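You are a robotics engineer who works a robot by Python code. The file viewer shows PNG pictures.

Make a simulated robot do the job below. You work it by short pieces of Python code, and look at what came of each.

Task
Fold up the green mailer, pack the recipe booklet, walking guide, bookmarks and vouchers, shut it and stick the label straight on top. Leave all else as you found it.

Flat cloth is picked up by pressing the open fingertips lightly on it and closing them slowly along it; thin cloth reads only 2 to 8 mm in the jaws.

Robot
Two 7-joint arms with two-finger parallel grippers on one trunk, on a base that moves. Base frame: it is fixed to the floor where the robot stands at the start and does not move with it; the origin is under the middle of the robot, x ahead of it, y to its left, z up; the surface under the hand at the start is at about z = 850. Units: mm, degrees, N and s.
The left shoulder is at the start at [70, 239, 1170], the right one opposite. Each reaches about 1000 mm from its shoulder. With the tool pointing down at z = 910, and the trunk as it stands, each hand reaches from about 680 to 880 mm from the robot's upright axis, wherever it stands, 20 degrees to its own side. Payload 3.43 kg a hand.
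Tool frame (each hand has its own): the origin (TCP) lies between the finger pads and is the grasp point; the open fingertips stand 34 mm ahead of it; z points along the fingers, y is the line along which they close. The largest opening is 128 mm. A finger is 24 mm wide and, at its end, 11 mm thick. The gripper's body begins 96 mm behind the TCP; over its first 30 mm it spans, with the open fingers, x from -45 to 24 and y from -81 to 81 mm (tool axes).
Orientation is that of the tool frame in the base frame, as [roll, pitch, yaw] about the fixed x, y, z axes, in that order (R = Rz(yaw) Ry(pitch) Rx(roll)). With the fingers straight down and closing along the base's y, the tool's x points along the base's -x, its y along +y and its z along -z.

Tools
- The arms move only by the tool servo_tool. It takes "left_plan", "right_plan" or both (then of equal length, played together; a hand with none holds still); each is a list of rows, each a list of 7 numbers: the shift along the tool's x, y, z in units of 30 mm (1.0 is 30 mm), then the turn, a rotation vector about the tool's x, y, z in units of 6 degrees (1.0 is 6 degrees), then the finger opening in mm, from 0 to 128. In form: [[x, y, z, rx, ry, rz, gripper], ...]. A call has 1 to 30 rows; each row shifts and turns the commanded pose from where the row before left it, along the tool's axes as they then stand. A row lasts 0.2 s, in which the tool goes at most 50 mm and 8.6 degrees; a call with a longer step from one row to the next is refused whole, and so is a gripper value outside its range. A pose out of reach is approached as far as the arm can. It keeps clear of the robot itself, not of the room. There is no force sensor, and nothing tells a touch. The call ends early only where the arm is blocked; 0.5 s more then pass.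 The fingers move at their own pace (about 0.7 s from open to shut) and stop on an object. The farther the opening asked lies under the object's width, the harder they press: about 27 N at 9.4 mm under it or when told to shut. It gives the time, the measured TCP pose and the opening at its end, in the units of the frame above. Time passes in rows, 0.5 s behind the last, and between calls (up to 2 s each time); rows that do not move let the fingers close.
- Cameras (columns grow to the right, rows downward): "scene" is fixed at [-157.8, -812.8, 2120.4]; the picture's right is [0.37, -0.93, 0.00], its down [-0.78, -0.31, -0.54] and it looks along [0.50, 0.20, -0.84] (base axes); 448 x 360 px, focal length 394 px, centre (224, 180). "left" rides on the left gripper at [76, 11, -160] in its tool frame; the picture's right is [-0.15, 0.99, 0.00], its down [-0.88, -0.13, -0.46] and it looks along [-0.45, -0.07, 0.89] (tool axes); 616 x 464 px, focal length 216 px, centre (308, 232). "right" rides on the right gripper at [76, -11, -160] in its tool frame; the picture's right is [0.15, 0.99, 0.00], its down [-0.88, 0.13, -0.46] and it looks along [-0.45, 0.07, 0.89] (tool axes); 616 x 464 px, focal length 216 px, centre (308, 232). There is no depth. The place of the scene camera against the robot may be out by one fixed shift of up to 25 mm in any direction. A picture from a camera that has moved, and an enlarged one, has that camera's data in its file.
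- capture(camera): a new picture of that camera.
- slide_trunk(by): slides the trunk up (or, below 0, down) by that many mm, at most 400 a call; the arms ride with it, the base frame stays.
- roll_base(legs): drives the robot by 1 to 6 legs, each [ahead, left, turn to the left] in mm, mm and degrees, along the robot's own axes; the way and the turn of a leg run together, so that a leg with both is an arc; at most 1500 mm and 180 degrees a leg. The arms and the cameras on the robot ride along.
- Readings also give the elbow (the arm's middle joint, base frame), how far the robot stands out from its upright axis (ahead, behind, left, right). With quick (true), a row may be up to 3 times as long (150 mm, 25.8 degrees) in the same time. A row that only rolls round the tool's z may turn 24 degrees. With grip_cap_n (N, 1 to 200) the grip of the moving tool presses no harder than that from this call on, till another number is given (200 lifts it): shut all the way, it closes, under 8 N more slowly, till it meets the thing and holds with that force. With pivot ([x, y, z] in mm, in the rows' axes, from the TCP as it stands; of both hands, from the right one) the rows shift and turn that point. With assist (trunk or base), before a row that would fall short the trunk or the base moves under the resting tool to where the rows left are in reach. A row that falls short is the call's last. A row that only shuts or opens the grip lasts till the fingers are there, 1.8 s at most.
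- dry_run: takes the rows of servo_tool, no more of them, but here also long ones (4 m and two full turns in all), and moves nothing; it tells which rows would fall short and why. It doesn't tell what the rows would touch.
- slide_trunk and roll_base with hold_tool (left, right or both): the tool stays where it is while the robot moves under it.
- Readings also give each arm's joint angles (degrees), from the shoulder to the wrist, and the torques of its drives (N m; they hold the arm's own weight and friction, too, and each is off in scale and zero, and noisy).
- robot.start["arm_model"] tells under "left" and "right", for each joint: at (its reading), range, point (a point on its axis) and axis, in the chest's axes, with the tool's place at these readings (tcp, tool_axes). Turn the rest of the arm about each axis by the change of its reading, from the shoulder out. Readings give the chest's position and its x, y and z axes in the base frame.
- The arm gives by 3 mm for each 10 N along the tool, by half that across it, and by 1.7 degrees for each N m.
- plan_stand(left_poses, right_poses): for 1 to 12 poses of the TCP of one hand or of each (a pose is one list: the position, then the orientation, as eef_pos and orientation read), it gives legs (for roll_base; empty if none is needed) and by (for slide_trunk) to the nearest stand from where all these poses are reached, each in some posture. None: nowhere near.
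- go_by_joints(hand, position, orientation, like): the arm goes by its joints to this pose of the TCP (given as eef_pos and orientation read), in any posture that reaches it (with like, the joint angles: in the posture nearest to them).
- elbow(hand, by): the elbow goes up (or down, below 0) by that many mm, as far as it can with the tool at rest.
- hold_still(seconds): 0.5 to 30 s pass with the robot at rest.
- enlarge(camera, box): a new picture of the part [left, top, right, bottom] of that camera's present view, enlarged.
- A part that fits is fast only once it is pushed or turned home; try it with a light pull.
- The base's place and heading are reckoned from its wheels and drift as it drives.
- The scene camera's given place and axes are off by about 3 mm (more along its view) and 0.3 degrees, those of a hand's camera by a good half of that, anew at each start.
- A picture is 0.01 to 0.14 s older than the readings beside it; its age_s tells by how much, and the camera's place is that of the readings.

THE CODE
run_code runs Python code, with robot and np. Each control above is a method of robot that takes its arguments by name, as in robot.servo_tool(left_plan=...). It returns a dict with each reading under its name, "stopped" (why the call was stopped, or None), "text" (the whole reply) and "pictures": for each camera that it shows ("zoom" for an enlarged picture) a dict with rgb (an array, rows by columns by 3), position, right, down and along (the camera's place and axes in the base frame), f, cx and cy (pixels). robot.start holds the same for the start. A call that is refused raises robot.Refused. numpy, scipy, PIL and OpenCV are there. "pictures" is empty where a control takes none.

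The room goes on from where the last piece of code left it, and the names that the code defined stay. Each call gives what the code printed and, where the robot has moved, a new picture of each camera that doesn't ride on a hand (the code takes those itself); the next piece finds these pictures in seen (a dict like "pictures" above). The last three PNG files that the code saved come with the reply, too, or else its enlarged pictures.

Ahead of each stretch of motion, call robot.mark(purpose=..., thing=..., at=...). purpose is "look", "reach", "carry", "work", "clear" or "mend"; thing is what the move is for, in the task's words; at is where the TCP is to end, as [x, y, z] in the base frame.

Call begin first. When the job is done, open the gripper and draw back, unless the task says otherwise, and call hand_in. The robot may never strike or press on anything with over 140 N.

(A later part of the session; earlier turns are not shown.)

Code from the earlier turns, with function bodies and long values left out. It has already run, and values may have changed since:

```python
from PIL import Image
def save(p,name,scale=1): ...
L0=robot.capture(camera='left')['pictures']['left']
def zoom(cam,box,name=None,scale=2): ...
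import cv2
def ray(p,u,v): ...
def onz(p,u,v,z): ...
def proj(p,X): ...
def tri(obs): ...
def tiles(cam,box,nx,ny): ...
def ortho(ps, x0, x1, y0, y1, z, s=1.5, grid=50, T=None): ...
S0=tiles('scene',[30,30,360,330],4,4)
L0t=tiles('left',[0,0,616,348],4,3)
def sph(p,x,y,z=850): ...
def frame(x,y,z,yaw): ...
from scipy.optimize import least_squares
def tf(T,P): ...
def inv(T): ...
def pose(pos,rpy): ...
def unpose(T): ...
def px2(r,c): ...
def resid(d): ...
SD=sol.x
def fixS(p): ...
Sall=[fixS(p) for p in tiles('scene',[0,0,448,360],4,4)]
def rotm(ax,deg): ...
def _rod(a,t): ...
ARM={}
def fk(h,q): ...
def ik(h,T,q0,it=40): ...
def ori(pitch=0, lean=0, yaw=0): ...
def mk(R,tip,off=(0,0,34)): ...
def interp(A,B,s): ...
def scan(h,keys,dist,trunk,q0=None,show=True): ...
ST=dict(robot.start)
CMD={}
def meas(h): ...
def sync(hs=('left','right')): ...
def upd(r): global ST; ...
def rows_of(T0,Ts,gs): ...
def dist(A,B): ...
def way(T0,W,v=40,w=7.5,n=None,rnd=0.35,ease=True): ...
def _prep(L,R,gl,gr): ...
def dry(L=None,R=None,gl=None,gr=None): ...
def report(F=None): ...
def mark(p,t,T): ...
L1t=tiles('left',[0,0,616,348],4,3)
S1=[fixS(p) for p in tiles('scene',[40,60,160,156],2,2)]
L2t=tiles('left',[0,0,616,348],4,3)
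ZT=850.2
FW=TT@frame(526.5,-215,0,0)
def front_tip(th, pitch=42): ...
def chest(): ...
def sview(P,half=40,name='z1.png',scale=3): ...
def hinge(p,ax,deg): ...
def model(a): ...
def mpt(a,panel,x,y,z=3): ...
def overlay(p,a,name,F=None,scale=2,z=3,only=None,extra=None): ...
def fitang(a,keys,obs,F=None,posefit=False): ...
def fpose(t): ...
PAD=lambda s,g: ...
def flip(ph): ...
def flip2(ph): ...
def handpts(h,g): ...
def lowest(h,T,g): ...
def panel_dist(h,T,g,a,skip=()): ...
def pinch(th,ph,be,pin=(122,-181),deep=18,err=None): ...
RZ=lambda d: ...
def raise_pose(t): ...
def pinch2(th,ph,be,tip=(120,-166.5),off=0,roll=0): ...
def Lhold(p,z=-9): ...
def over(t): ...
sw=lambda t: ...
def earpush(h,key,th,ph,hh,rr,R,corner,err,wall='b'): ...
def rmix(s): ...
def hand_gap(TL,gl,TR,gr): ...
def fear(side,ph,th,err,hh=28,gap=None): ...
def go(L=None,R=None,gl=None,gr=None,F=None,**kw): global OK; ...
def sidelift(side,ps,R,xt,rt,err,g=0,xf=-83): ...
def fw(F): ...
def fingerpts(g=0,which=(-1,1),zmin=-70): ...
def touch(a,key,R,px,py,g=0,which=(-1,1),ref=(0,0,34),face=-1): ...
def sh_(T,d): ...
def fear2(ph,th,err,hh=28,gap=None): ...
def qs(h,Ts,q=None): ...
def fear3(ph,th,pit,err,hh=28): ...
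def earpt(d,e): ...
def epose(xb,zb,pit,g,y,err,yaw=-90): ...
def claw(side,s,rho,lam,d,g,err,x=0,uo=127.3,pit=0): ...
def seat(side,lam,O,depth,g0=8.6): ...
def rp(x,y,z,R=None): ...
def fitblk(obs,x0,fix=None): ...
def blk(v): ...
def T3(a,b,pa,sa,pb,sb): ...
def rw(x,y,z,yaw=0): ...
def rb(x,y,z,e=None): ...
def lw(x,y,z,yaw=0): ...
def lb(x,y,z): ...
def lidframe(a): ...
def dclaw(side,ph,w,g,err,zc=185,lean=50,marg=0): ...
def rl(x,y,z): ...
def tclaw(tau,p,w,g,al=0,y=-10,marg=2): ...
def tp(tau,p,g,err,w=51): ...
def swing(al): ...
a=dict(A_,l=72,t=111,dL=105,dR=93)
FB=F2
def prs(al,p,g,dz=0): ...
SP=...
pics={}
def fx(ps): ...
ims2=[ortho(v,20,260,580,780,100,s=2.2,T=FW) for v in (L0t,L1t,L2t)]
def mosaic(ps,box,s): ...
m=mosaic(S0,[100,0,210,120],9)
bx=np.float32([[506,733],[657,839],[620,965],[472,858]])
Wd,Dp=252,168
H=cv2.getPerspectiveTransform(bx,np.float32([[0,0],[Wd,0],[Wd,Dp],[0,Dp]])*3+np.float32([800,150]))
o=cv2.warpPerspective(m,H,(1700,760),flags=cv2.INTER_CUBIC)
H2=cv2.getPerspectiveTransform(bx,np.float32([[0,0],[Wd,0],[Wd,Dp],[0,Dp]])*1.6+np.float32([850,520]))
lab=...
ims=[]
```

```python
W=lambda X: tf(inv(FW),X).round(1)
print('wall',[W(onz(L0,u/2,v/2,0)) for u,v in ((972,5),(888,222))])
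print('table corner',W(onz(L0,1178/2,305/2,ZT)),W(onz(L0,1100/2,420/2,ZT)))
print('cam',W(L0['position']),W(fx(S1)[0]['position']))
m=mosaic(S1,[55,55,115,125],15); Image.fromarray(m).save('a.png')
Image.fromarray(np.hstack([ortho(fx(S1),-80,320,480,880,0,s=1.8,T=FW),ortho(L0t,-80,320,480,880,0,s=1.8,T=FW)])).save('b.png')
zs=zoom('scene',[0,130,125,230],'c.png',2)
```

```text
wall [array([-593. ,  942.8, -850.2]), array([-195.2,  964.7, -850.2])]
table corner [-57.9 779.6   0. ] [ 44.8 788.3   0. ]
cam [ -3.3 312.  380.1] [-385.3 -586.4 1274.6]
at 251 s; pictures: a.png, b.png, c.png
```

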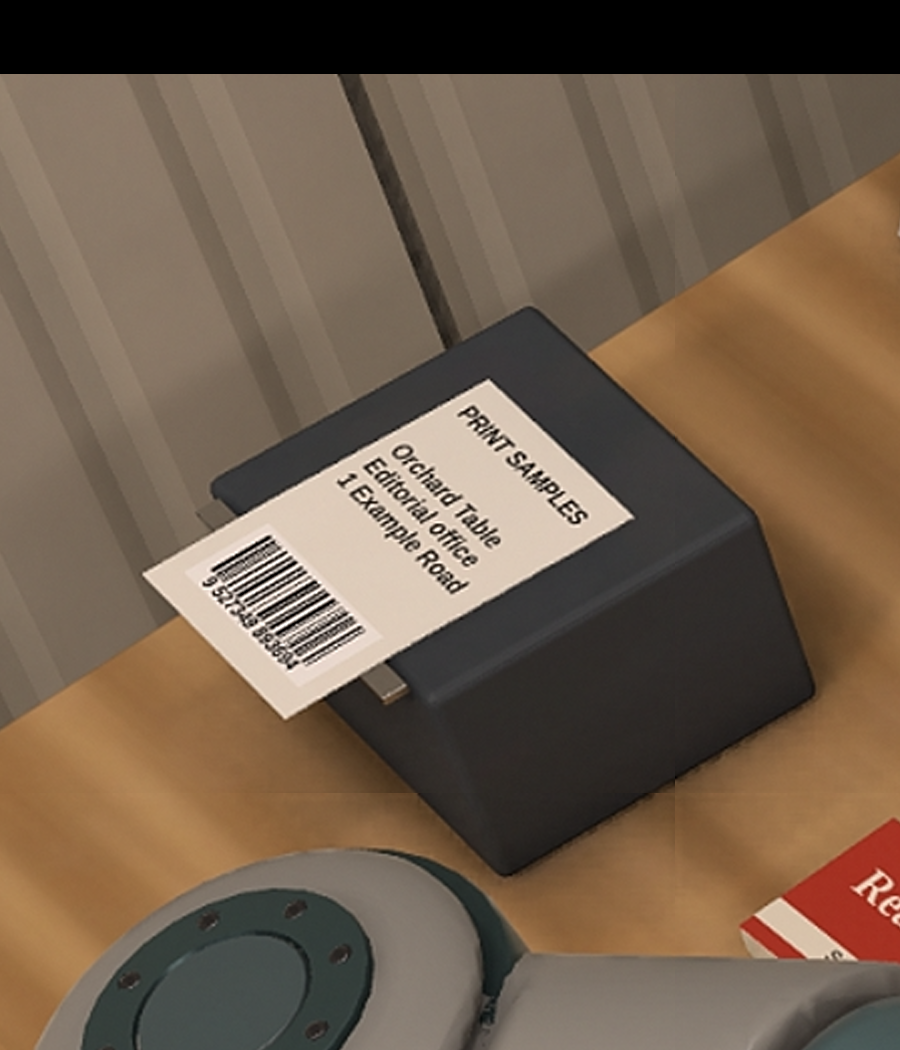

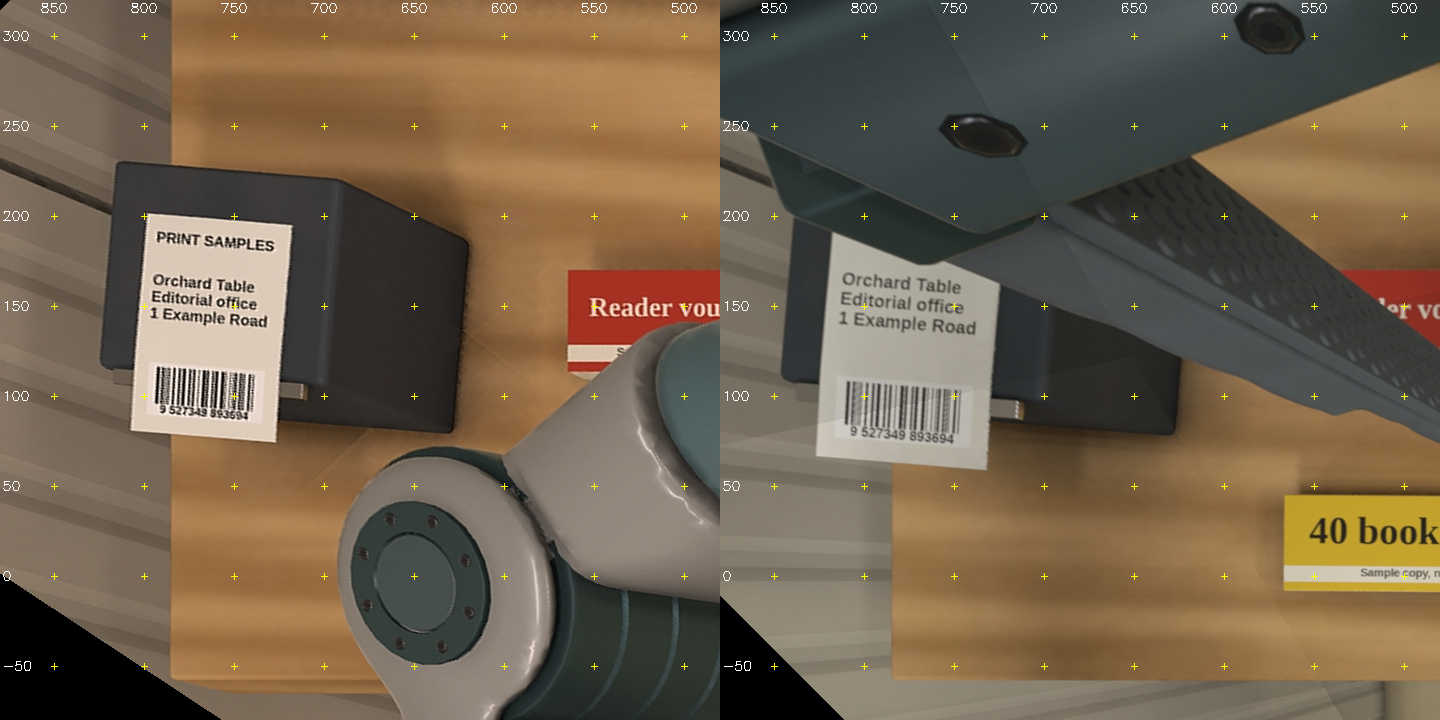

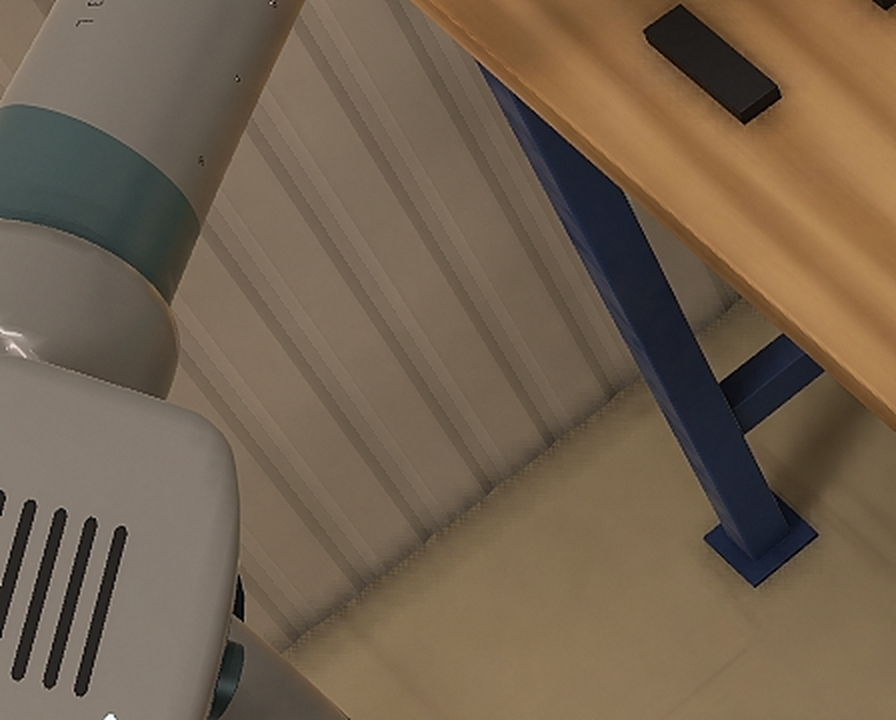

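```python
o=ortho(fx(S1),30,200,620,760,76,s=5,T=FW,grid=20); Image.fromarray(o).save('a.png')
LY=-4.6
FL=FW@frame(52,690,76,LY)    # middle of the label's free edge
def lp(F,x,y,z,p): return F@mk(ori(p,0,-90),[x,y,z])
pre=lp(FL,-45,0,24,80)
mid=FW@mk(ori(42,28,-90),[55,430,165])
Lp_=way(CMD['left'],[mid,pre],v=42,w=7.5)
print(len(Lp_)); 
for x in qs('left',Lp_[::2]+[lp(FL,17,0,0,90)]): print(x)
Rw=FB@mk(ori(0,0,0),[80,-20,165])
Rp_=way(CMD['right'],[sh_(CMD['right'],[0,0,45]),Rw],v=30,w=7.5,n=len(Lp_))
for x in qs('right',Rp_[::3]): print(x)
print([hand_gap(a_,40,b_,60) for a_,b_ in zip(Lp_,Rp_)])
print([lowest('right',T,86)['fing'] for T in Rp_])
gr=list(np.linspace(86,36,6)); gr=[86]*6+gr[1:]
d=dry(L=Lp_,R=Rp_,gl=[56,50,44,38,32],gr=gr)
```

```text
16
([72, 50, -58, 103, 111, -70, -39], 0)
([70, 62, -57, 112, 105, -66, -38], 0)
([67, 74, -55, 120, 98, -61, -40], 0)
([62, 86, -55, 124, 92, -50, -43], 0)
([56, 98, -60, 126, 86, -34, -49], 0)
([54, 106, -71, 124, 73, -13, -51], 0)
([73, 109, -96, 117, 56, 0, -51], 0)
([83, 110, -113, 106, 60, 18, -68], 0)
([63, 95, -108, 94, 82, 46, -85], 0)
([109, 24, -106, 120, -82, 74, 2], 0)
([109, 25, -101, 115, -79, 80, -19], 0)
([108, 26, -100, 109, -77, 82, -45], 0)
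([108, 25, -101, 101, -76, 83, -71], 0)
([108, 23, -101, 94, -74, 85, -98], 0)
([108, 22, -101, 87, -73, 87, -118], 0)
[147, 183, 216, 250, 286, 323, 362, 405, 450, 496, 536, 576, 617, 659, 701, 719]
[88, 114, 122, 126, 129, 133, 136, 139, 143, 146, 150, 153, 157, 160, 164, 165]
DRY 16 every row is in reach
at 251 s; pictures: scene, a.png
```

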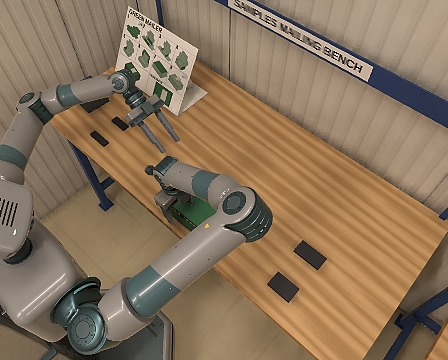

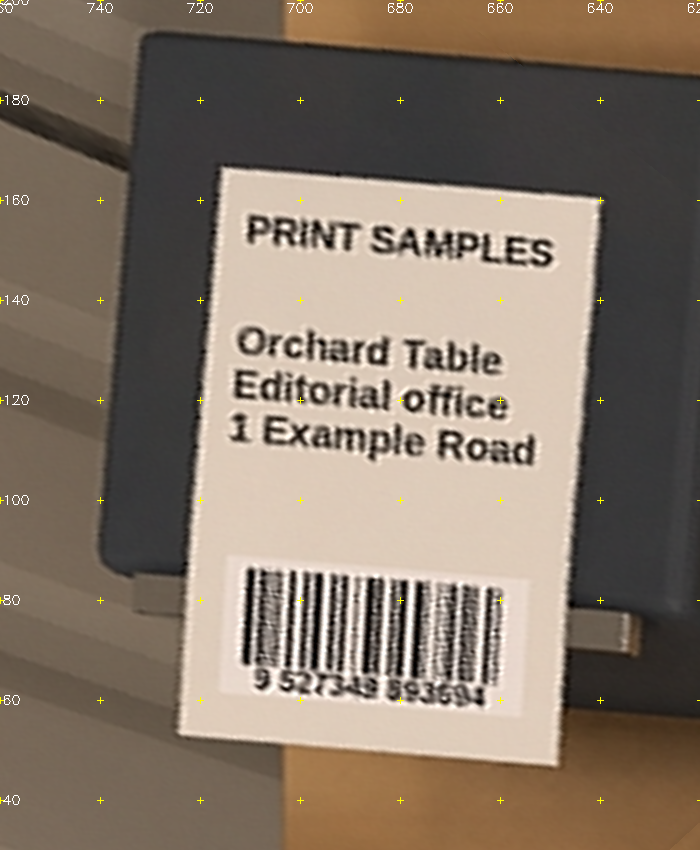

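```python
FL=FW@frame(50,686.4,76,-4.3)
pre=lp(FL,-45,0,24,80); grasp=lp(FL,16,0,0,90)
up=lp(FL,-10,0,55,88)
place=lp(FB,-41,-20,81+14,82)
over=lp(FB,-55,-20,140,85)
Lp_=way(CMD['left'],[mid,pre],v=42,w=7.5)
C=way(up,[over],n=10,ease=False)
allp=Lp_[1::2]+[grasp,up]+C+[place]
for x in qs('left',allp): print(x)
r=robot.dry_run(left_plan=rows_of(CMD['left'],allp,[30]*len(allp))); print(r['text'][:800])
print([ (j['range']) for j in robot.start['arm_model']['left']['joints']] if 'joints' in robot.start['arm_model']['left'] else robot.start['arm_model']['left'].keys())
print({k:v for k,v in ST.items() if 'elbow' in k or 'stand' in k or 'chest' in k or 'trunk' in k})
```

```text
([72, 56, -59, 108, 108, -68, -38], 0)
([70, 68, -57, 116, 102, -64, -39], 0)
([66, 80, -56, 122, 96, -56, -41], 0)
([60, 92, -58, 126, 89, -43, -46], 0)
([56, 103, -66, 126, 80, -24, -50], 0)
([62, 108, -83, 122, 61, -7, -47], 0)
([86, 111, -110, 113, 50, 5, -53], 0)
([89, 110, -118, 105, 58, 20, -69], 0)
([65, 95, -110, 95, 83, 45, -86], 0)
([58, 103, -98, 102, 80, 38, -84], 0)
([53, 104, -95, 116, 99, 39, -106], 0)
([45, 101, -88, 128, 115, 46, -126], 0)
([36, 96, -80, 139, 127, 55, -144], 0)
([41, 86, -84, 144, 136, 66, -161], 30)
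([65, 71, -111, 144, 139, 87, -169], 81)
([72, 50, -120, 144, 141, 110, -172], 87)
([69, 32, -115, 144, 145, 115, -172], 52)
([67, 16, -110, 144, 149, 115, -172], 123)
([67, 3, -107, 142, 154, 115, -172], 189)
([67, -7, -105, 131, 159, 115, -172], 183)
([63, -4, -106, 125, 158, 115, -172], 126)
left hand would fall short: row 14, 15, 16, 17, 18, 19, 20, 21 (row 14: joint 4 at its end (1 is at the shoulder); short by 31.0 mm and 1.0 degrees; another posture of the arm reaches the last pose; with assist the robot looks for a place from which the rows are in reach)
dict_keys(['at', 'range', 'point', 'axis', 'slides', 'tcp', 'tool_axes'])
{'left_elbow': [487.3, 163.1, 1105.2], 'right_elbow': [237.9, -696.0, 1351.4], 'trunk travel left (down, up)': [-655.0, 285.0], 'stands out': [680.0, 299.0, 624.0, 428.0], 'chest position': [-45.3, -207.9, 1175.1], 'chest axes': [[0.9355, -0.3532, -0.0042], [0.3532, 0.9355, -0.0009], [0.0043, -0.0007, 1.0]]}
at 251 s; pictures: scene
```

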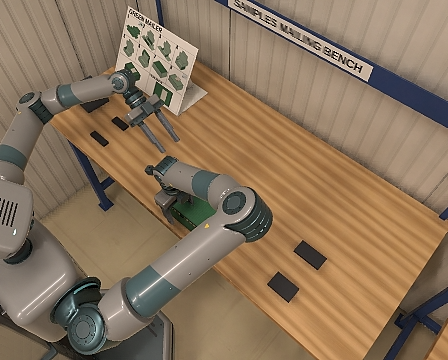

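```python
rng=np.random.default_rng(0)
def sols(h,T,back=0,left=0,dz=0,n=60):
    Cs=sh_(chest(),FW[:3,:3]@np.array([-back,left,dz])); lo,hi=ARM[h]['rng'].T; out=[]
    for k in range(n):
        q,e,m,P=ik(h,inv(Cs)@T,lo+(hi-lo)*(0.1+0.8*rng.random(7)),it=35)
        if e<1 and m.min()>8: out.append((q,m.min(),W(tf(Cs,P[3]))))
    out.sort(key=lambda s:(np.sign(s[0][5]),s[0][2])); keep=[]
    for s in out:
        if not keep or np.abs(s[0]-keep[-1][0]).max()>30: keep.append(s)
    for q,m,E in keep: print('   ',np.round(q).astype(int).tolist(),round(m),E.round())
for back in (0,200):
    for n,T in (('grasp',grasp),('place',place)):
        print(back,n); sols('left',T,back)
```

```text
0 grasp
    [76, 96, -120, 95, -99, -44, 94] 27 [-445.  676.  310.]
    [27, 95, -76, 95, -94, -49, 93] 49 [-423.  676.  331.]
    [-47, 69, 26, 95, -131, -23, 111] 19 [-511.  651.  205.]
    [-3, 29, 50, 95, 92, -53, -148] 24 [-425.  477.  -38.]
    [20, 17, 70, 95, 71, -83, -153] 19 [-280.  400.  -48.]
    [65, 95, -111, 95, 83, 45, -86] 36 [-440.  676.  316.]
    [-21, 99, -37, 95, 92, 58, -87] 45 [-386.  672.  358.]
    [-48, 69, 26, 95, 51, 23, -70] 18 [-510.  652.  208.]
    [-38, 61, 28, 95, 16, 17, -41] 28 [-524.  629.  153.]
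    [-31, 55, 30, 95, -20, 17, -10] 35 [-525.  606.  110.]
    [-20, 44, 37, 95, -63, 28, 22] 46 [-504.  556.   36.]
    [9, 22, 60, 95, -99, 68, 31] 45 [-355.  433.  -55.]
    [41, 13, 89, 95, -128, 105, 15] 10 [-161.  376.   15.]
0 place
    [26, -2, -76, 124, -56, -101, -38] 14 [-233.  195.  -54.]
    [0, -14, -56, 124, -66, -70, -55] 9 [-410.  114.  -84.]
    [20, -4, -71, 124, 121, 93, 138] 19 [-276.  181.  -72.]
200 grasp
    [72, 72, -107, 68, -99, -36, 105] 40 [-478.  644.  263.]
    [42, 71, -63, 68, -121, -25, 112] 43 [-507.  642.  211.]
    [18, 45, 11, 68, 112, -29, -162] 10 [-505.  554.   52.]
    [31, 26, 44, 68, 74, -56, -160] 12 [-417.  452.   12.]
    [78, 18, 117, 68, 1, -93, 154] 18 [-242.  405.  226.]
    [75, 72, -113, 68, 83, 37, -76] 34 [-474.  643.  269.]
    [35, 70, -51, 68, 50, 22, -62] 66 [-513.  639.  194.]
    [21, 62, -22, 68, 5, 16, -31] 66 [-524.  619.  138.]
    [18, 56, -8, 68, -30, 18, -4] 66 [-523.  599.  103.]
    [18, 48, 7, 68, -62, 26, 15] 66 [-511.  565.   62.]
    [25, 32, 33, 68, -96, 47, 22] 55 [-451.  484.   14.]
    [50, 15, 76, 68, -136, 80, 5] 28 [-311.  385.   71.]
200 place
    [96, -6, -129, 101, 16, -98, 42] 17 [-207.  172.  347.]
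    [71, 5, -99, 101, -12, -99, 7] 16 [-225.  247.  179.]
    [43, 1, -67, 101, -35, -85, -24] 24 [-325.  223.   22.]
    [26, -11, -45, 101, 133, 67, 135] 12 [-427.  140.  -40.]
at 251 s; pictures: none, as the robot has not moved
```

```python
BK=220; SHF=FW[:3,:3]@np.array([BK,0,0])
def trial(mids):
    T0=sh_(CMD['left'],-SHF)
    P1=way(T0,mids+[pre],v=42,w=7.5)
    C=way(up,[over],n=9,ease=False)
    allp=[sh_(T,SHF) for T in P1[::-1][::2][::-1]+[grasp,up]+C+[place]]
    out=qs('left',[sh_(T,SHF) for T in P1+[grasp,up]+C+[place]])
    for x in out[::2]+out[-1:]: print(x)
    r=robot.dry_run(left_plan=rows_of(CMD['left'],allp,[30]*len(allp))); print(len(P1),len(allp),r['text'][:500])
m1=FW@mk(ori(62,12,-90),[-10,360,175])
trial([m1])
```

```text
([73, 48, -59, 102, 110, -70, -39], 0)
([74, 54, -60, 108, 98, -67, -36], 0)
([75, 59, -62, 114, 85, -63, -33], 0)
([74, 64, -64, 119, 69, -60, -28], 0)
([70, 68, -64, 122, 51, -56, -23], 0)
([62, 74, -64, 121, 33, -48, -20], 0)
([55, 80, -63, 114, 25, -32, -19], 0)
([48, 83, -61, 104, 13, -17, -12], 0)
([25, 81, -39, 91, -14, -3, 8], 0)
([14, 75, -22, 80, -20, 8, 4], 0)
([20, 66, -17, 75, -23, 12, 0], 0)
([22, 68, -31, 103, -20, -20, -1], 0)
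([32, 55, -44, 119, -16, -48, -15], 0)
([38, 33, -51, 122, -22, -69, -27], 0)
([38, 8, -55, 112, -34, -78, -35], 0)
([40, -2, -60, 98, -38, -79, -29], 0)
([40, -2, -60, 98, -38, -79, -29], 0)
19 22 left hand would fall short: row 21, 22 (row 21: the arm would meet the other arm; short by 82.0 mm and 0.0 degrees; the last pose is in reach with the trunk moved by 100.0 mm; with assist the robot looks for a place from which the rows are in reach)
at 251 s; pictures: scene
```

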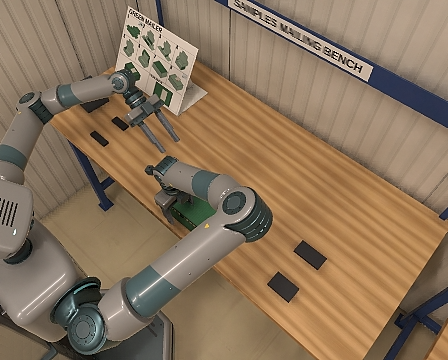

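```python
Rw=FB@mk(ori(12,0,0),[40,-45,185])
# test: right waiting pose and left way together, as seen from the base 220 mm back
T0=sh_(CMD['left'],-SHF); P1=way(T0,[m1,pre],v=42,w=7.5); C=way(up,[over],n=9,ease=False)
allp=[sh_(T,SHF) for T in P1[::-1][::2][::-1]+[grasp,up]+C+[place]]
Rr=way(CMD['right'],[sh_(CMD['right'],[0,0,60]),Rw,sh_(Rw,SHF)],n=10); Rr+= [Rr[-1]]*(len(allp)-len(Rr))
r=robot.dry_run(left_plan=rows_of(CMD['left'],allp,[30]*len(allp)),right_plan=rows_of(CMD['right'],Rr,[40]*len(Rr))); print(r['text'][:500])
Rp_=way(CMD['right'],[sh_(CMD['right'],[0,0,50]),Rw],v=25,w=8.3)
print(len(Rp_),[lowest('right',T,86)['fing'] for T in Rp_],[hand_gap(CMD['left'],56,T,60) for T in Rp_]); print(qs('right',Rp_)[-1])
gr=[86]*3+[76,66,56,46,38]
if 'every row' in r['text'] and 'every row' in dry(R=Rp_,gr=gr)['text']:
    mark('clear','green mailer lid',Rp_[-1])
    go(R=Rp_,gr=gr)
    SP=robot.capture(camera='scene')['pictures']['scene']
    zs=sview(tf(FB,[0,-20,90]),55,'a.png',3)
    zl=zoom('left',[180,80,380,290],'b.png',2)
    Rp=robot.capture(camera='right')['pictures']['right']; save(Rp,'c.png',2)
```

```text
every row is in reach
14 [87, 111, 126, 132, 137, 141, 147, 152, 157, 163, 168, 174, 180, 183] [131, 144, 147, 144, 142, 141, 141, 142, 144, 148, 152, 158, 164, 167]
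([112, 30, -100, 108, -83, 82, -105], 0)
DRY 14 every row is in reach
left tip [ 53.9 174.4 180.8] err [ 1.   0.4 -0.4] rot [0.2 0.2 0. ] gap 55.9 q [74, 48, -61, 100, 114, -70, -40]
right tip [ 40.3 -45.5 185.1] err [ 0.4 -0.6  0.1] rot [-0.   0.1  0.4] gap 37.6 q [118, 29, -108, 108, -79, 76, -106]
at 254 s; pictures: scene, a.png, b.png, c.png
```

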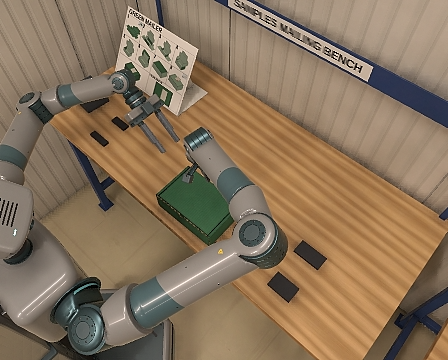

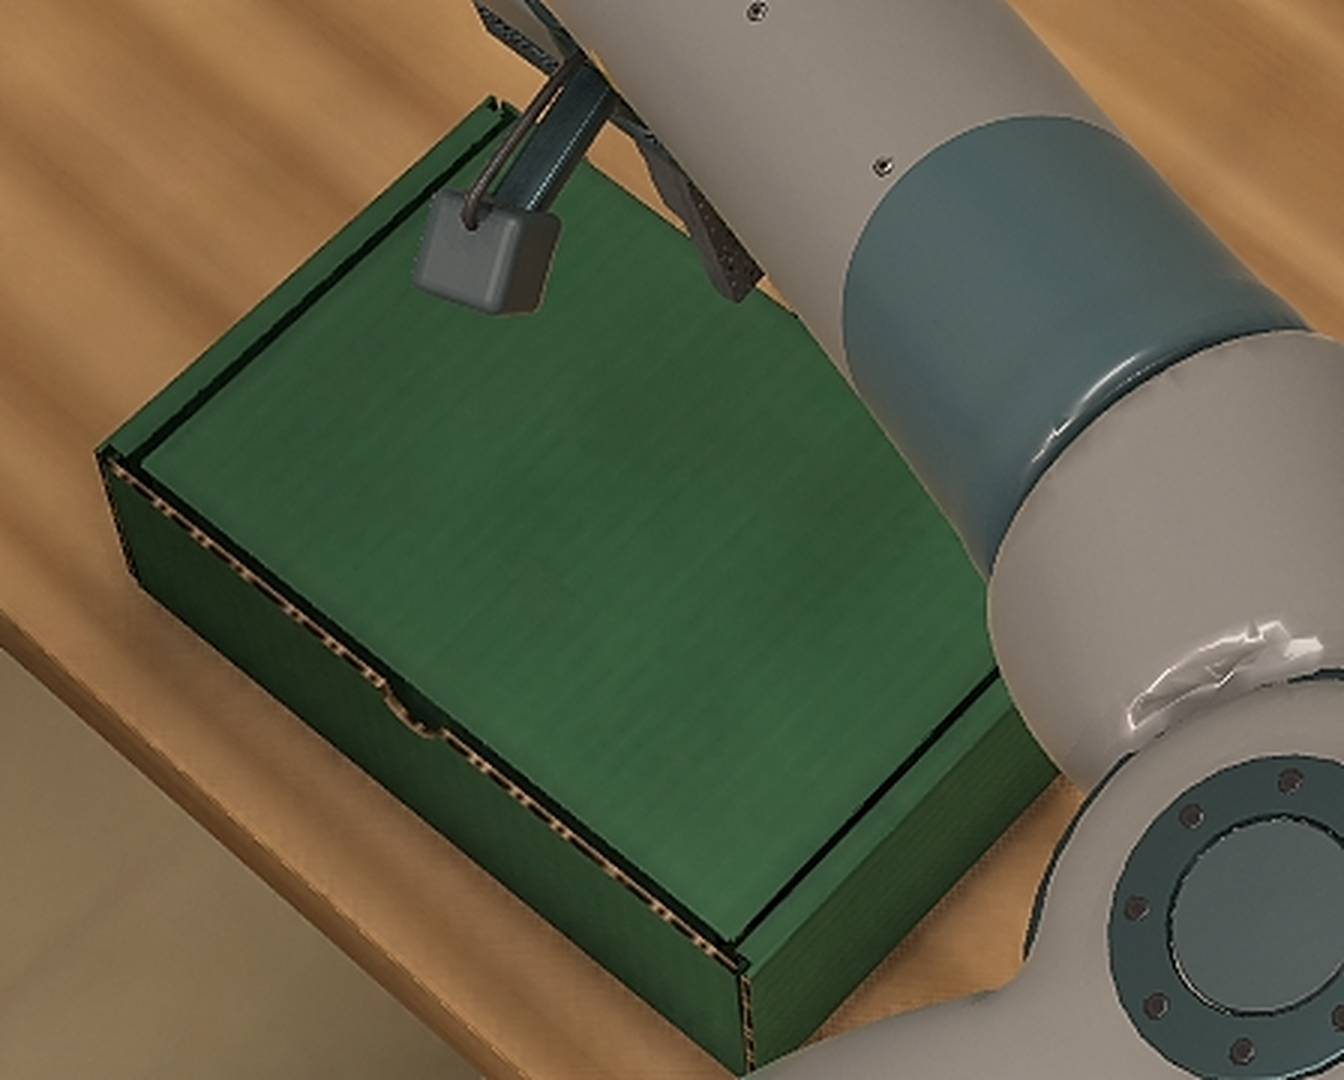

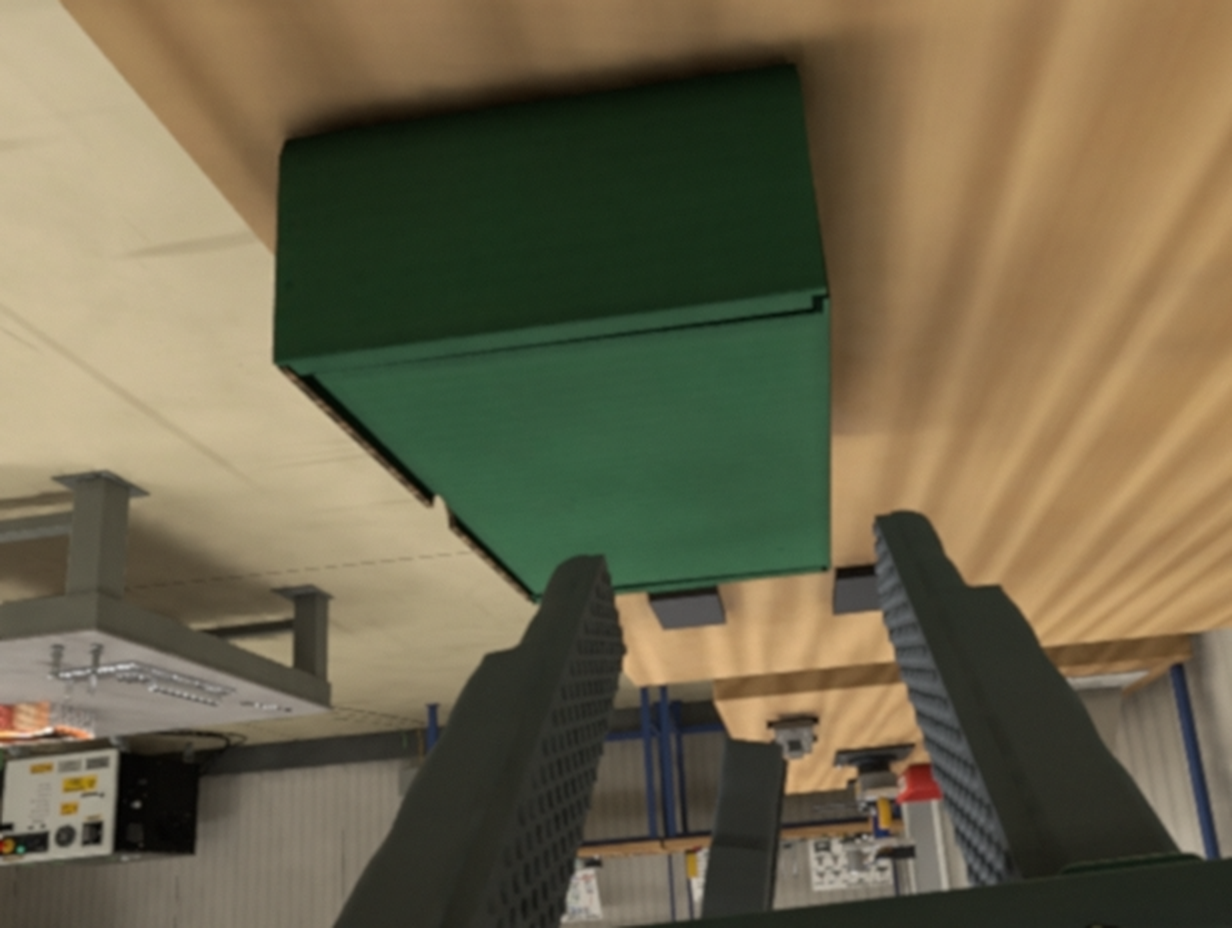

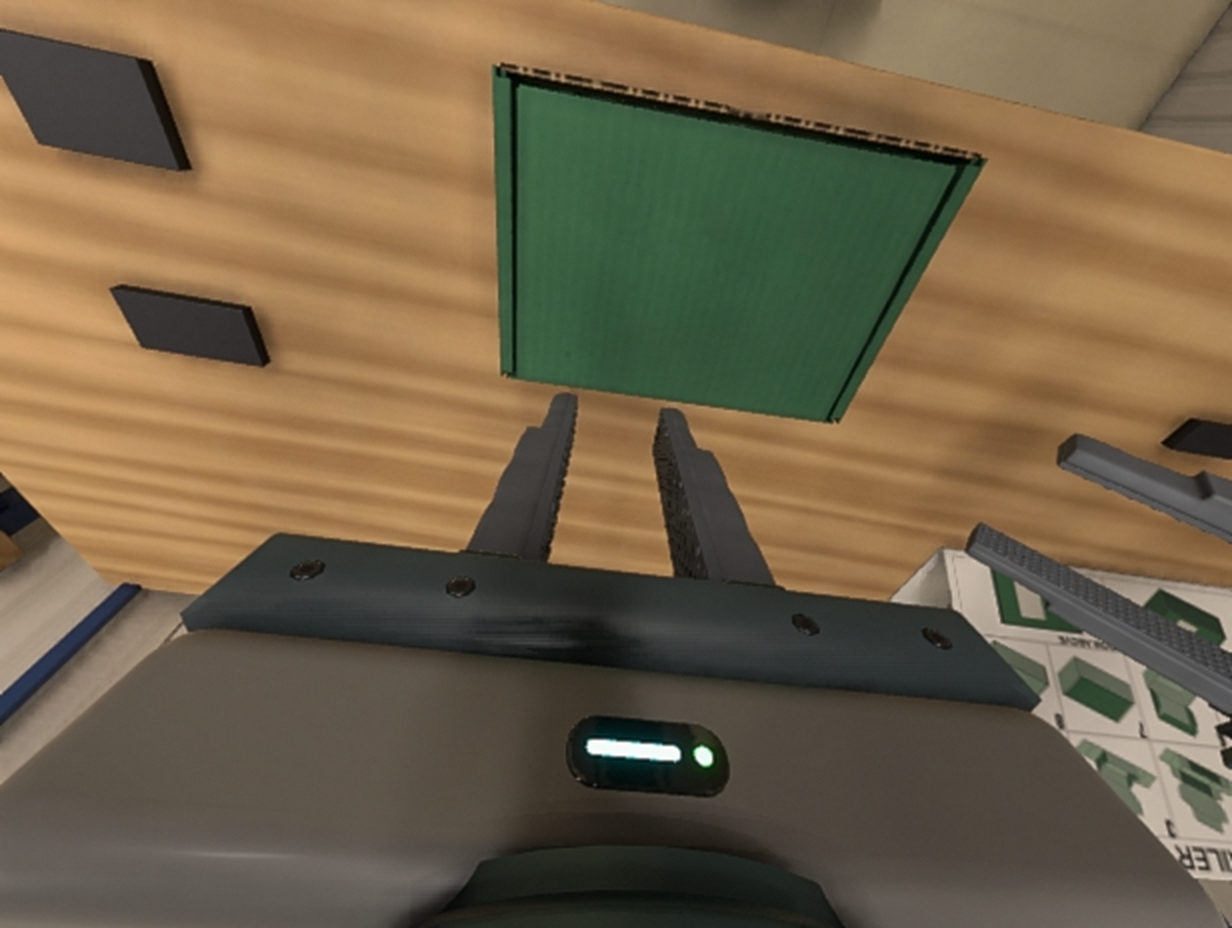

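```python
RpA=Rp; zsA=zs
mark('reach','label',pre)
r=upd(robot.roll_base(legs=[[-BK,0,0]],hold_tool='right'))
print(r['stopped']); print([l for l in r['text'].split('\n') if l.split(':')[0] not in (set(robot.start)|{'pictures'})][:6])
print({k:v for k,v in r.items() if 'base' in k or 'chest pos' in k})
sync(); report(FW)
P1=way(CMD['left'],[m1,pre],v=42,w=7.5); C=way(up,[over],n=9,ease=False)
allp=P1[::-1][::2][::-1]+[grasp,up]+C+[place]
d=robot.dry_run(left_plan=rows_of(CMD['left'],allp,[30]*len(allp))); print(len(P1),d['text'][:400])
print([ (W(tf(T,[0,0,34])).round().tolist()) for T in P1[::2]])
```

```text
None
[]
{'chest position': [-247.1, -131.7, 1173.9]}
left tip [-102.3  111.9  181.5] err [0. 0. 0.] rot [0. 0. 0.] gap 55.9 q [74, 48, -61, 100, 114, -70, -40]
right tip [ 108.3 -109.3  184.2] err [0. 0. 0.] rot [0. 0. 0.] gap 37.6 q [106, 11, -106, 51, -77, 81, -143]
19 every row is in reach
[[-97.0, 125.0, 180.0], [-78.0, 172.0, 176.0], [-59.0, 221.0, 173.0], [-40.0, 270.0, 172.0], [-23.0, 326.0, 171.0], [-9.0, 403.0, 164.0], [-4.0, 481.0, 147.0], [-0.0, 558.0, 130.0], [3.0, 636.0, 112.0], [5.0, 690.0, 100.0]]
at 259 s; pictures: scene
```

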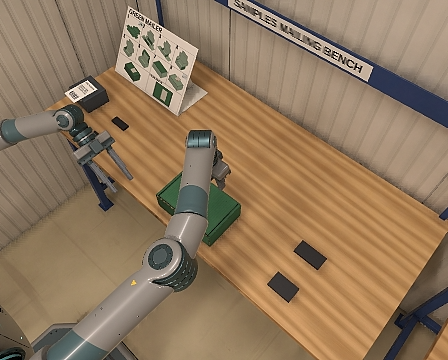

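```python
mark('reach','label',pre)
r=go(L=P1,gl=[56,52,48,44,40,36,32],F=FL)
print(W(ST['left_elbow']))
SP=robot.capture(camera='scene')['pictures']['scene']
Lp=robot.capture(camera='left')['pictures']['left']; save(Lp,'a.png',2)
u,v=proj(Lp,tf(FL,[40,0,0])); zl=zoom('left',[int(u-80),int(v-70),int(u+80),int(v+70)],'b.png',2)
zs=sview(tf(FL,[30,0,0]),30,'c.png',2.5)
```

```text
left tip [-46.    0.3  24.3] err [-1.   0.2  0.2] rot [-0.1 -0.2  0.1] gap 32.3 q [6, 72, -10, 82, -39, 9, 22]
right tip [ 117.4 -789.   108.3] err [-0.4  0.   0.1] rot [ 0.1 -0.2 -0.2] gap 37.6 q [106, 11, -106, 51, -77, 81, -143]
[-593.1  649.4  197.6]
at 264 s; pictures: scene, a.png, b.png, c.png
```

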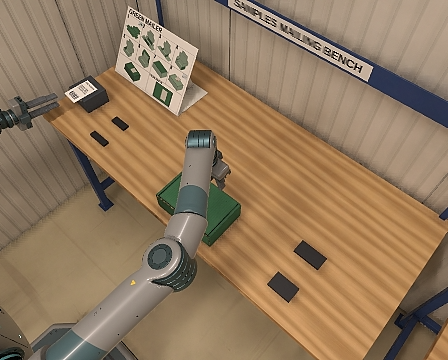

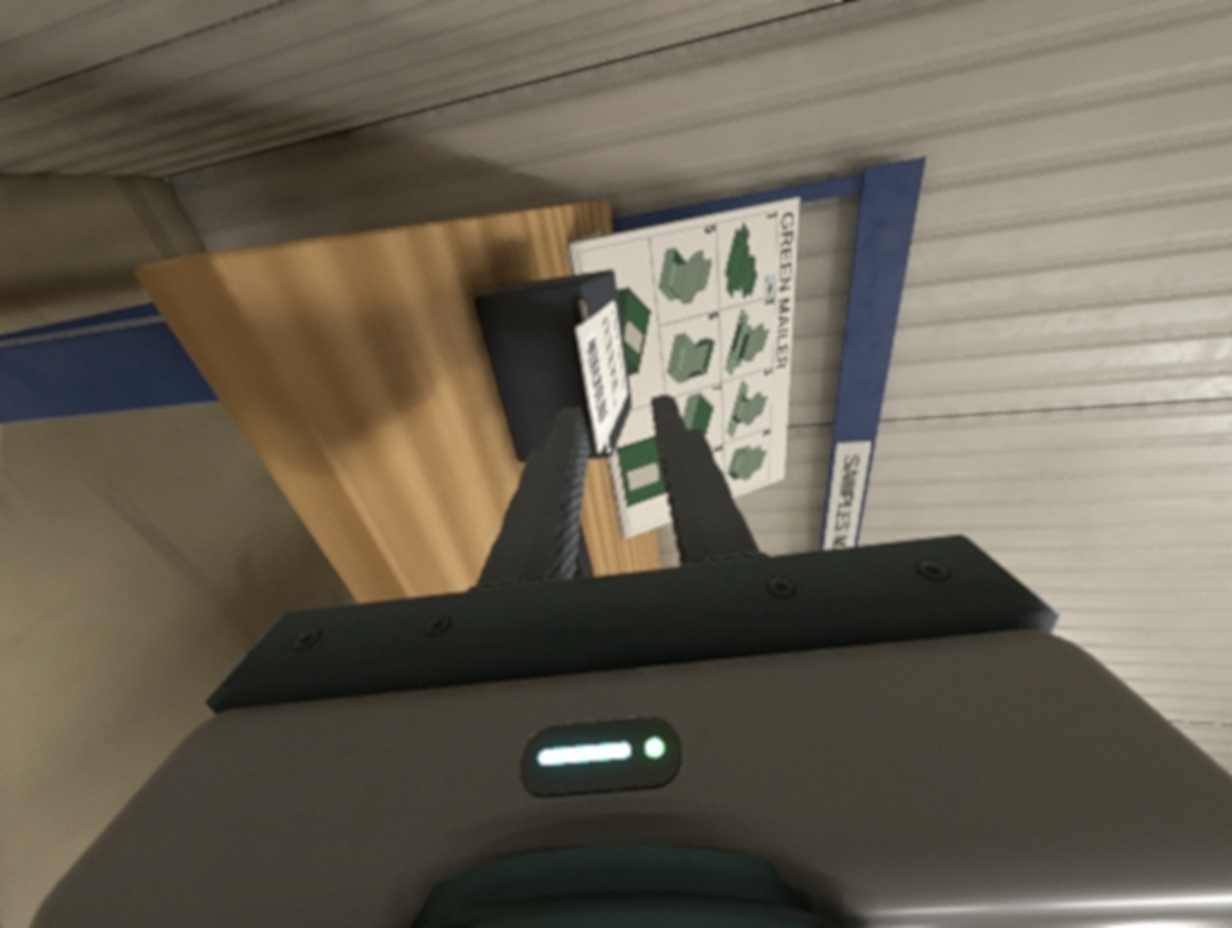

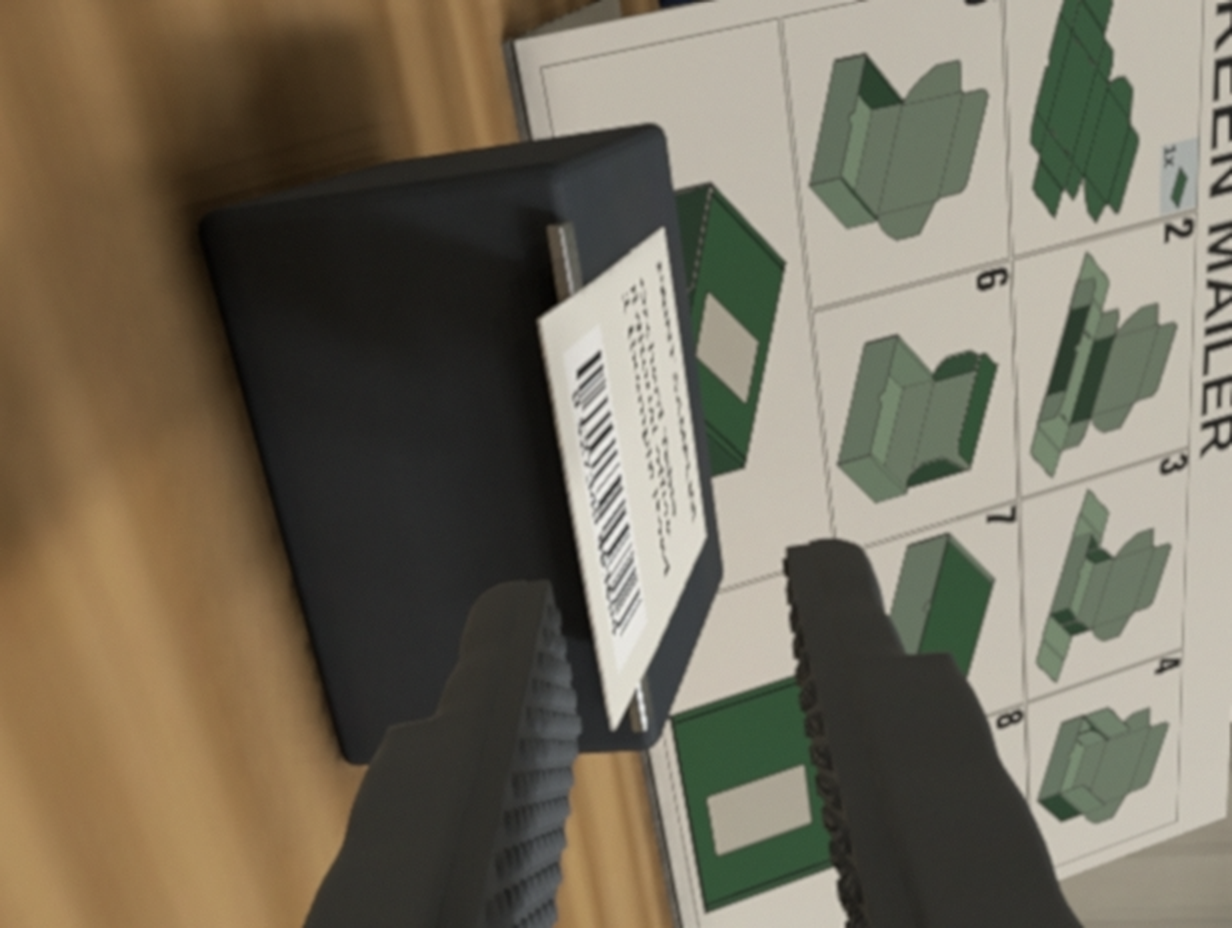

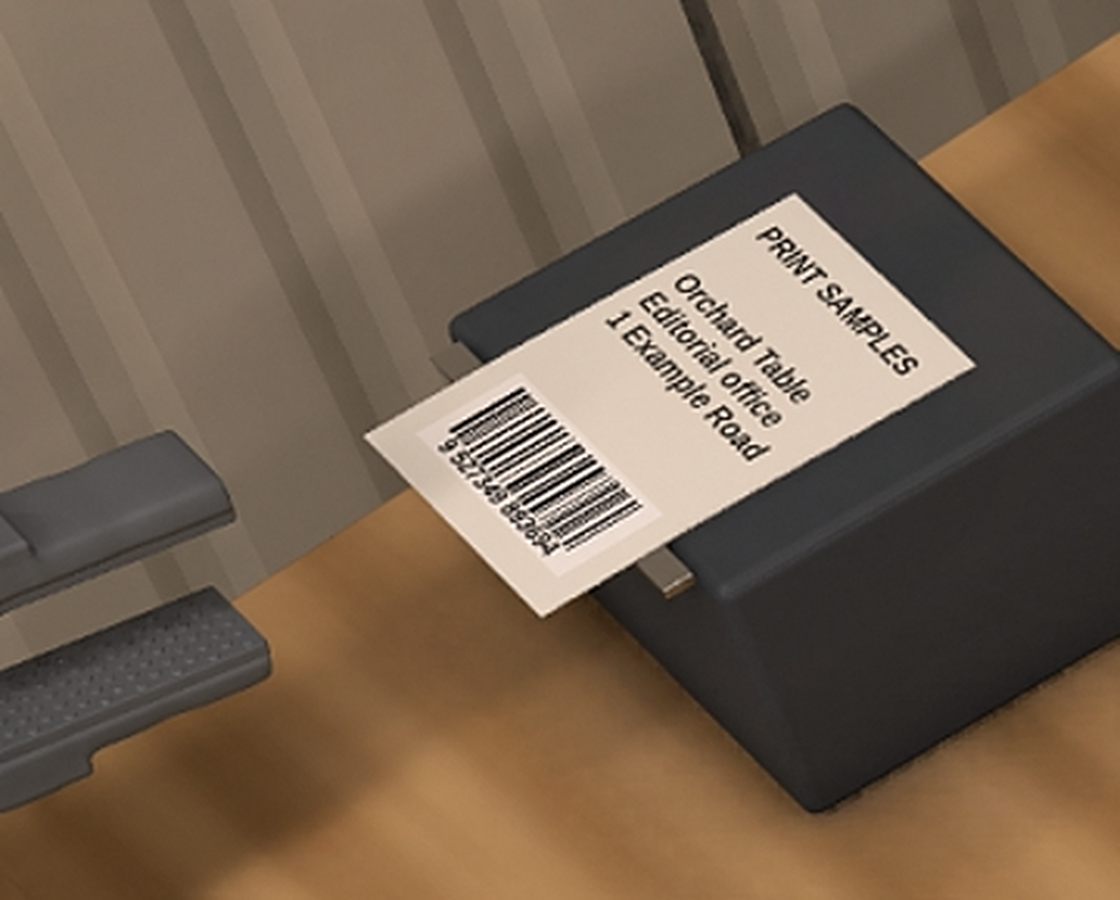

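```python
cs=[((539,320),(363,436)),((614,731),(543,618)),((707,538),(977,365)),((664,227),(795,193))]
X=[]
for a_,b_ in cs:
    P,e=tri([(zl,a_[0]/2,a_[1]/2),(zs,b_[0]/2.5,b_[1]/2.5)]); X.append(tf(inv(FL),P)); print(X[-1].round(1),e)
P,e=tri([(zl,640/2,731/2),(zs,668/2.5,592/2.5)]); print('bar',tf(inv(FL),P).round(1),e)
P,e=tri([(zl,355/2,763/2),(zs,818/2.5,812/2.5)]); print('foot',tf(inv(FL),P).round(1),e)
# pose of the label from the hand camera alone
loc=np.array([[0,38.2,0],[0,-38.2,0],[114,-38.2,0],[114,38.2,0]])
def rs(v): return ((proj(zl,tf(FL@frame(*v),loc))-np.array([c[0] for c in cs])/2)).ravel()
so=least_squares(rs,[0,0,0,0]); print(so.x.round(1),so.fun.round(1))
g=32.3
ex=[tf(meas('left'),[(-12,s*g/2,34),(12,s*g/2,34),(12,s*g/2,0),(-12,s*g/2,0)]) for s in (1,-1)]+[tf(meas('left'),[(-12,g/2+9,34),(12,g/2+9,34),(12,g/2+11,10),(-12,g/2+11,10)])]
overlay(zs,a,'a.png',scale=2.5,only=[],extra=ex); overlay(zl,a,'b.png',scale=2,only=[],extra=ex+[tf(FL,loc)])
```

```text
[-0.2 36.7  0.8] [0.3, 0.3]
[ -0.4 -39.1   0.7] [0.1, 0.1]
[112.9 -40.1   1.5] [0.2, 0.2]
[113.4  35.8   1.5] [0.3, 0.3]
bar [ 24.  -50.8  -0.5] [0.5, 0.5]
foot [ 33.4 -60.  -70.7] [0.3, 0.3]
[ 1.5 -1.9  0.3 -0.4] [ 1.2 -0.5  0.3  0.5 -1.2 -0.  -1.   0.1]
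at 264 s; pictures: a.png, b.png
```

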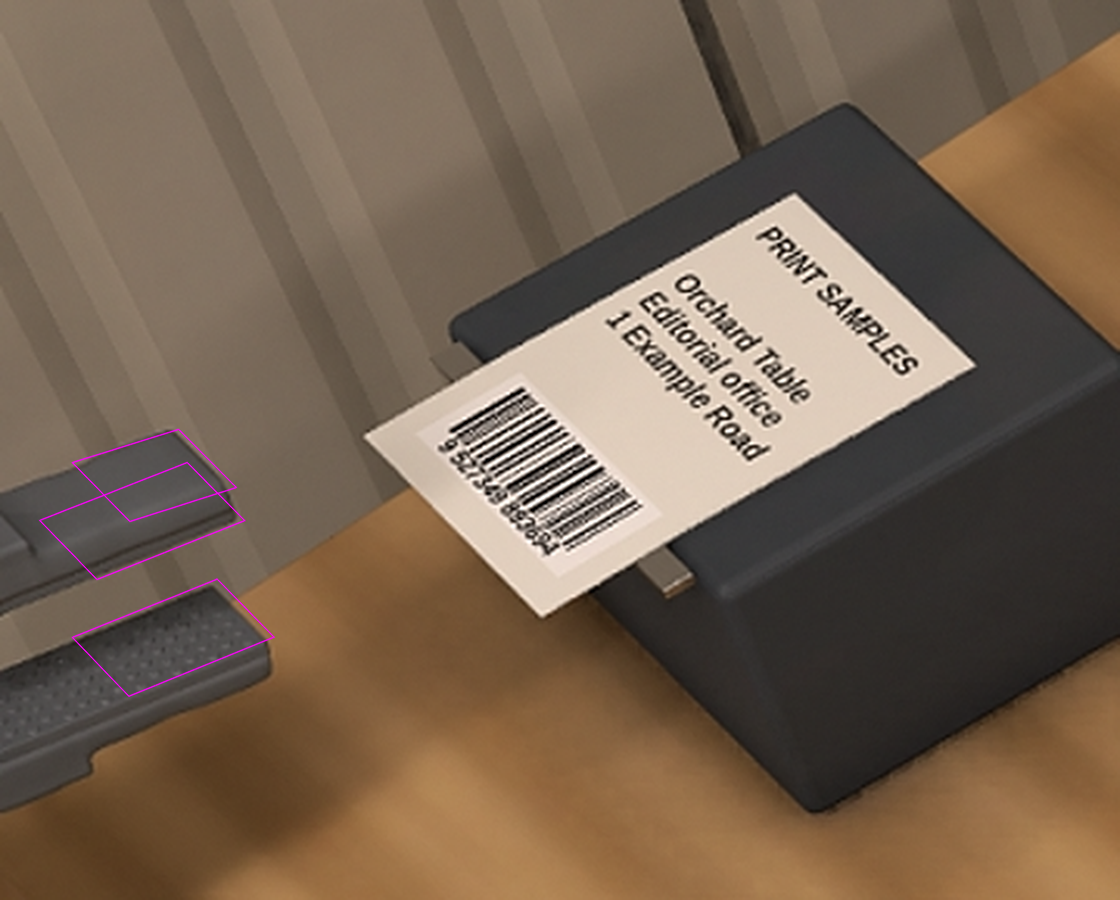

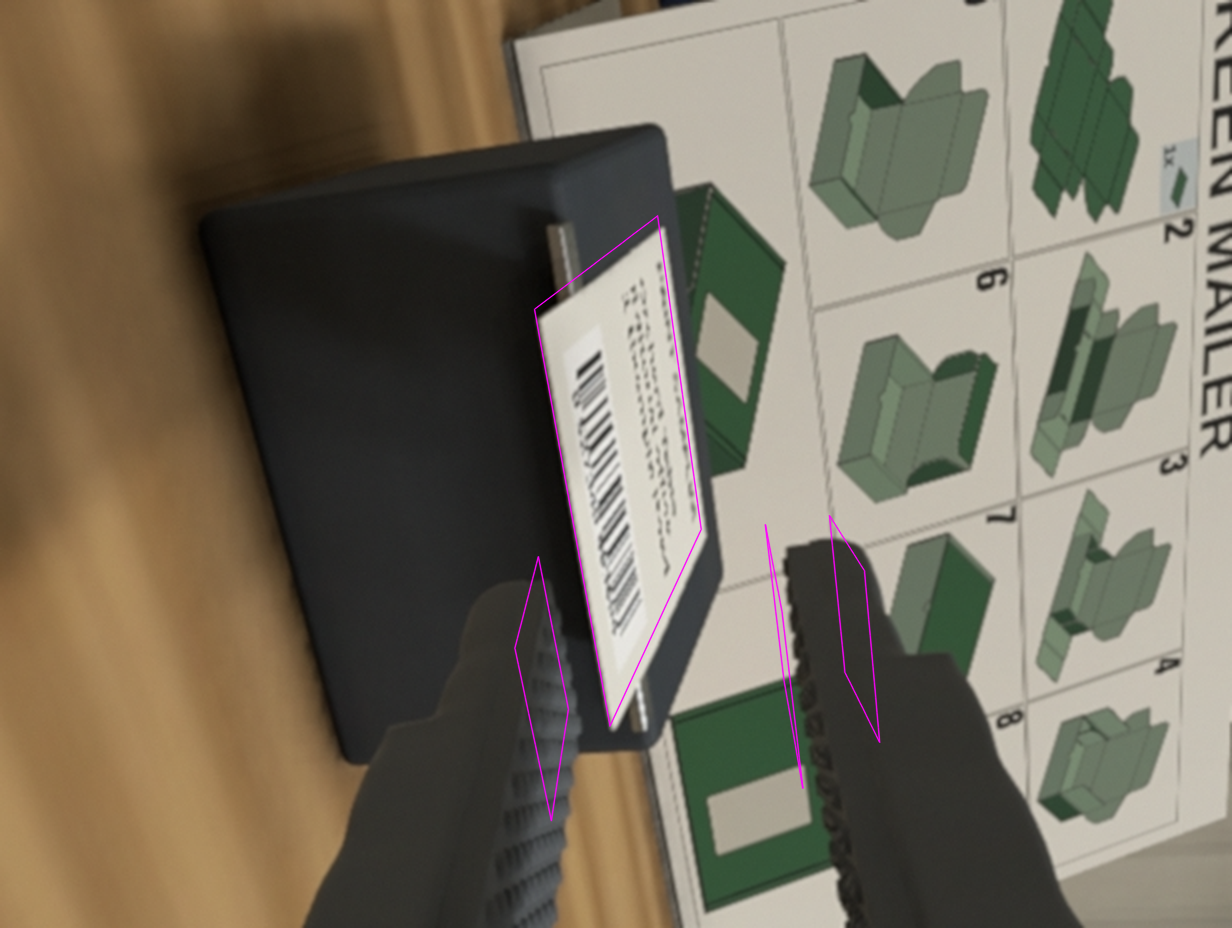

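```python
grasp=lp(FL,17,0,0.3,90)
P=way(CMD['left'],[lp(FL,-16,0,0.3,90),grasp],v=16,w=4.5)
print(len(P),[tf(inv(FL)@T,[0,0,34]).round(1).tolist() for T in P])
G=[32,29,26,23,20]; G+= [20]*(len(P)-len(G))
P=P+[grasp]*2; G=G+[10,0]
if 'every row' in dry(L=P,gl=G)['text']:
    mark('reach','label',grasp)
    go(L=P,gl=G,F=FL)
    SP=robot.capture(camera='scene')['pictures']['scene']
    zl=zoom('left',[220,110,400,260],'b.png',2)
    zs=sview(tf(FL,[30,0,0]),30,'c.png',2.5)
```

```text
6 [[-39.2, -0.0, 19.3], [-28.8, -0.0, 10.8], [-17.7, -0.0, 3.0], [-3.6, -0.0, 0.3], [11.1, -0.0, 0.3], [17.0, -0.0, 0.3]]
DRY 8 every row is in reach
left tip [15.6 -2.3  0.3] err [-1.4 -2.4 -0.1] rot [ 0.  -0.2  0.2] gap 0.6 q [20, 53, -4, 66, -44, 20, 5]
right tip [ 117.5 -788.9  108.3] err [-0.3  0.2  0.1] rot [ 0.1 -0.1 -0.2] gap 37.6 q [107, 11, -105, 51, -77, 81, -143]
at 267 s; pictures: scene, b.png, c.png
```

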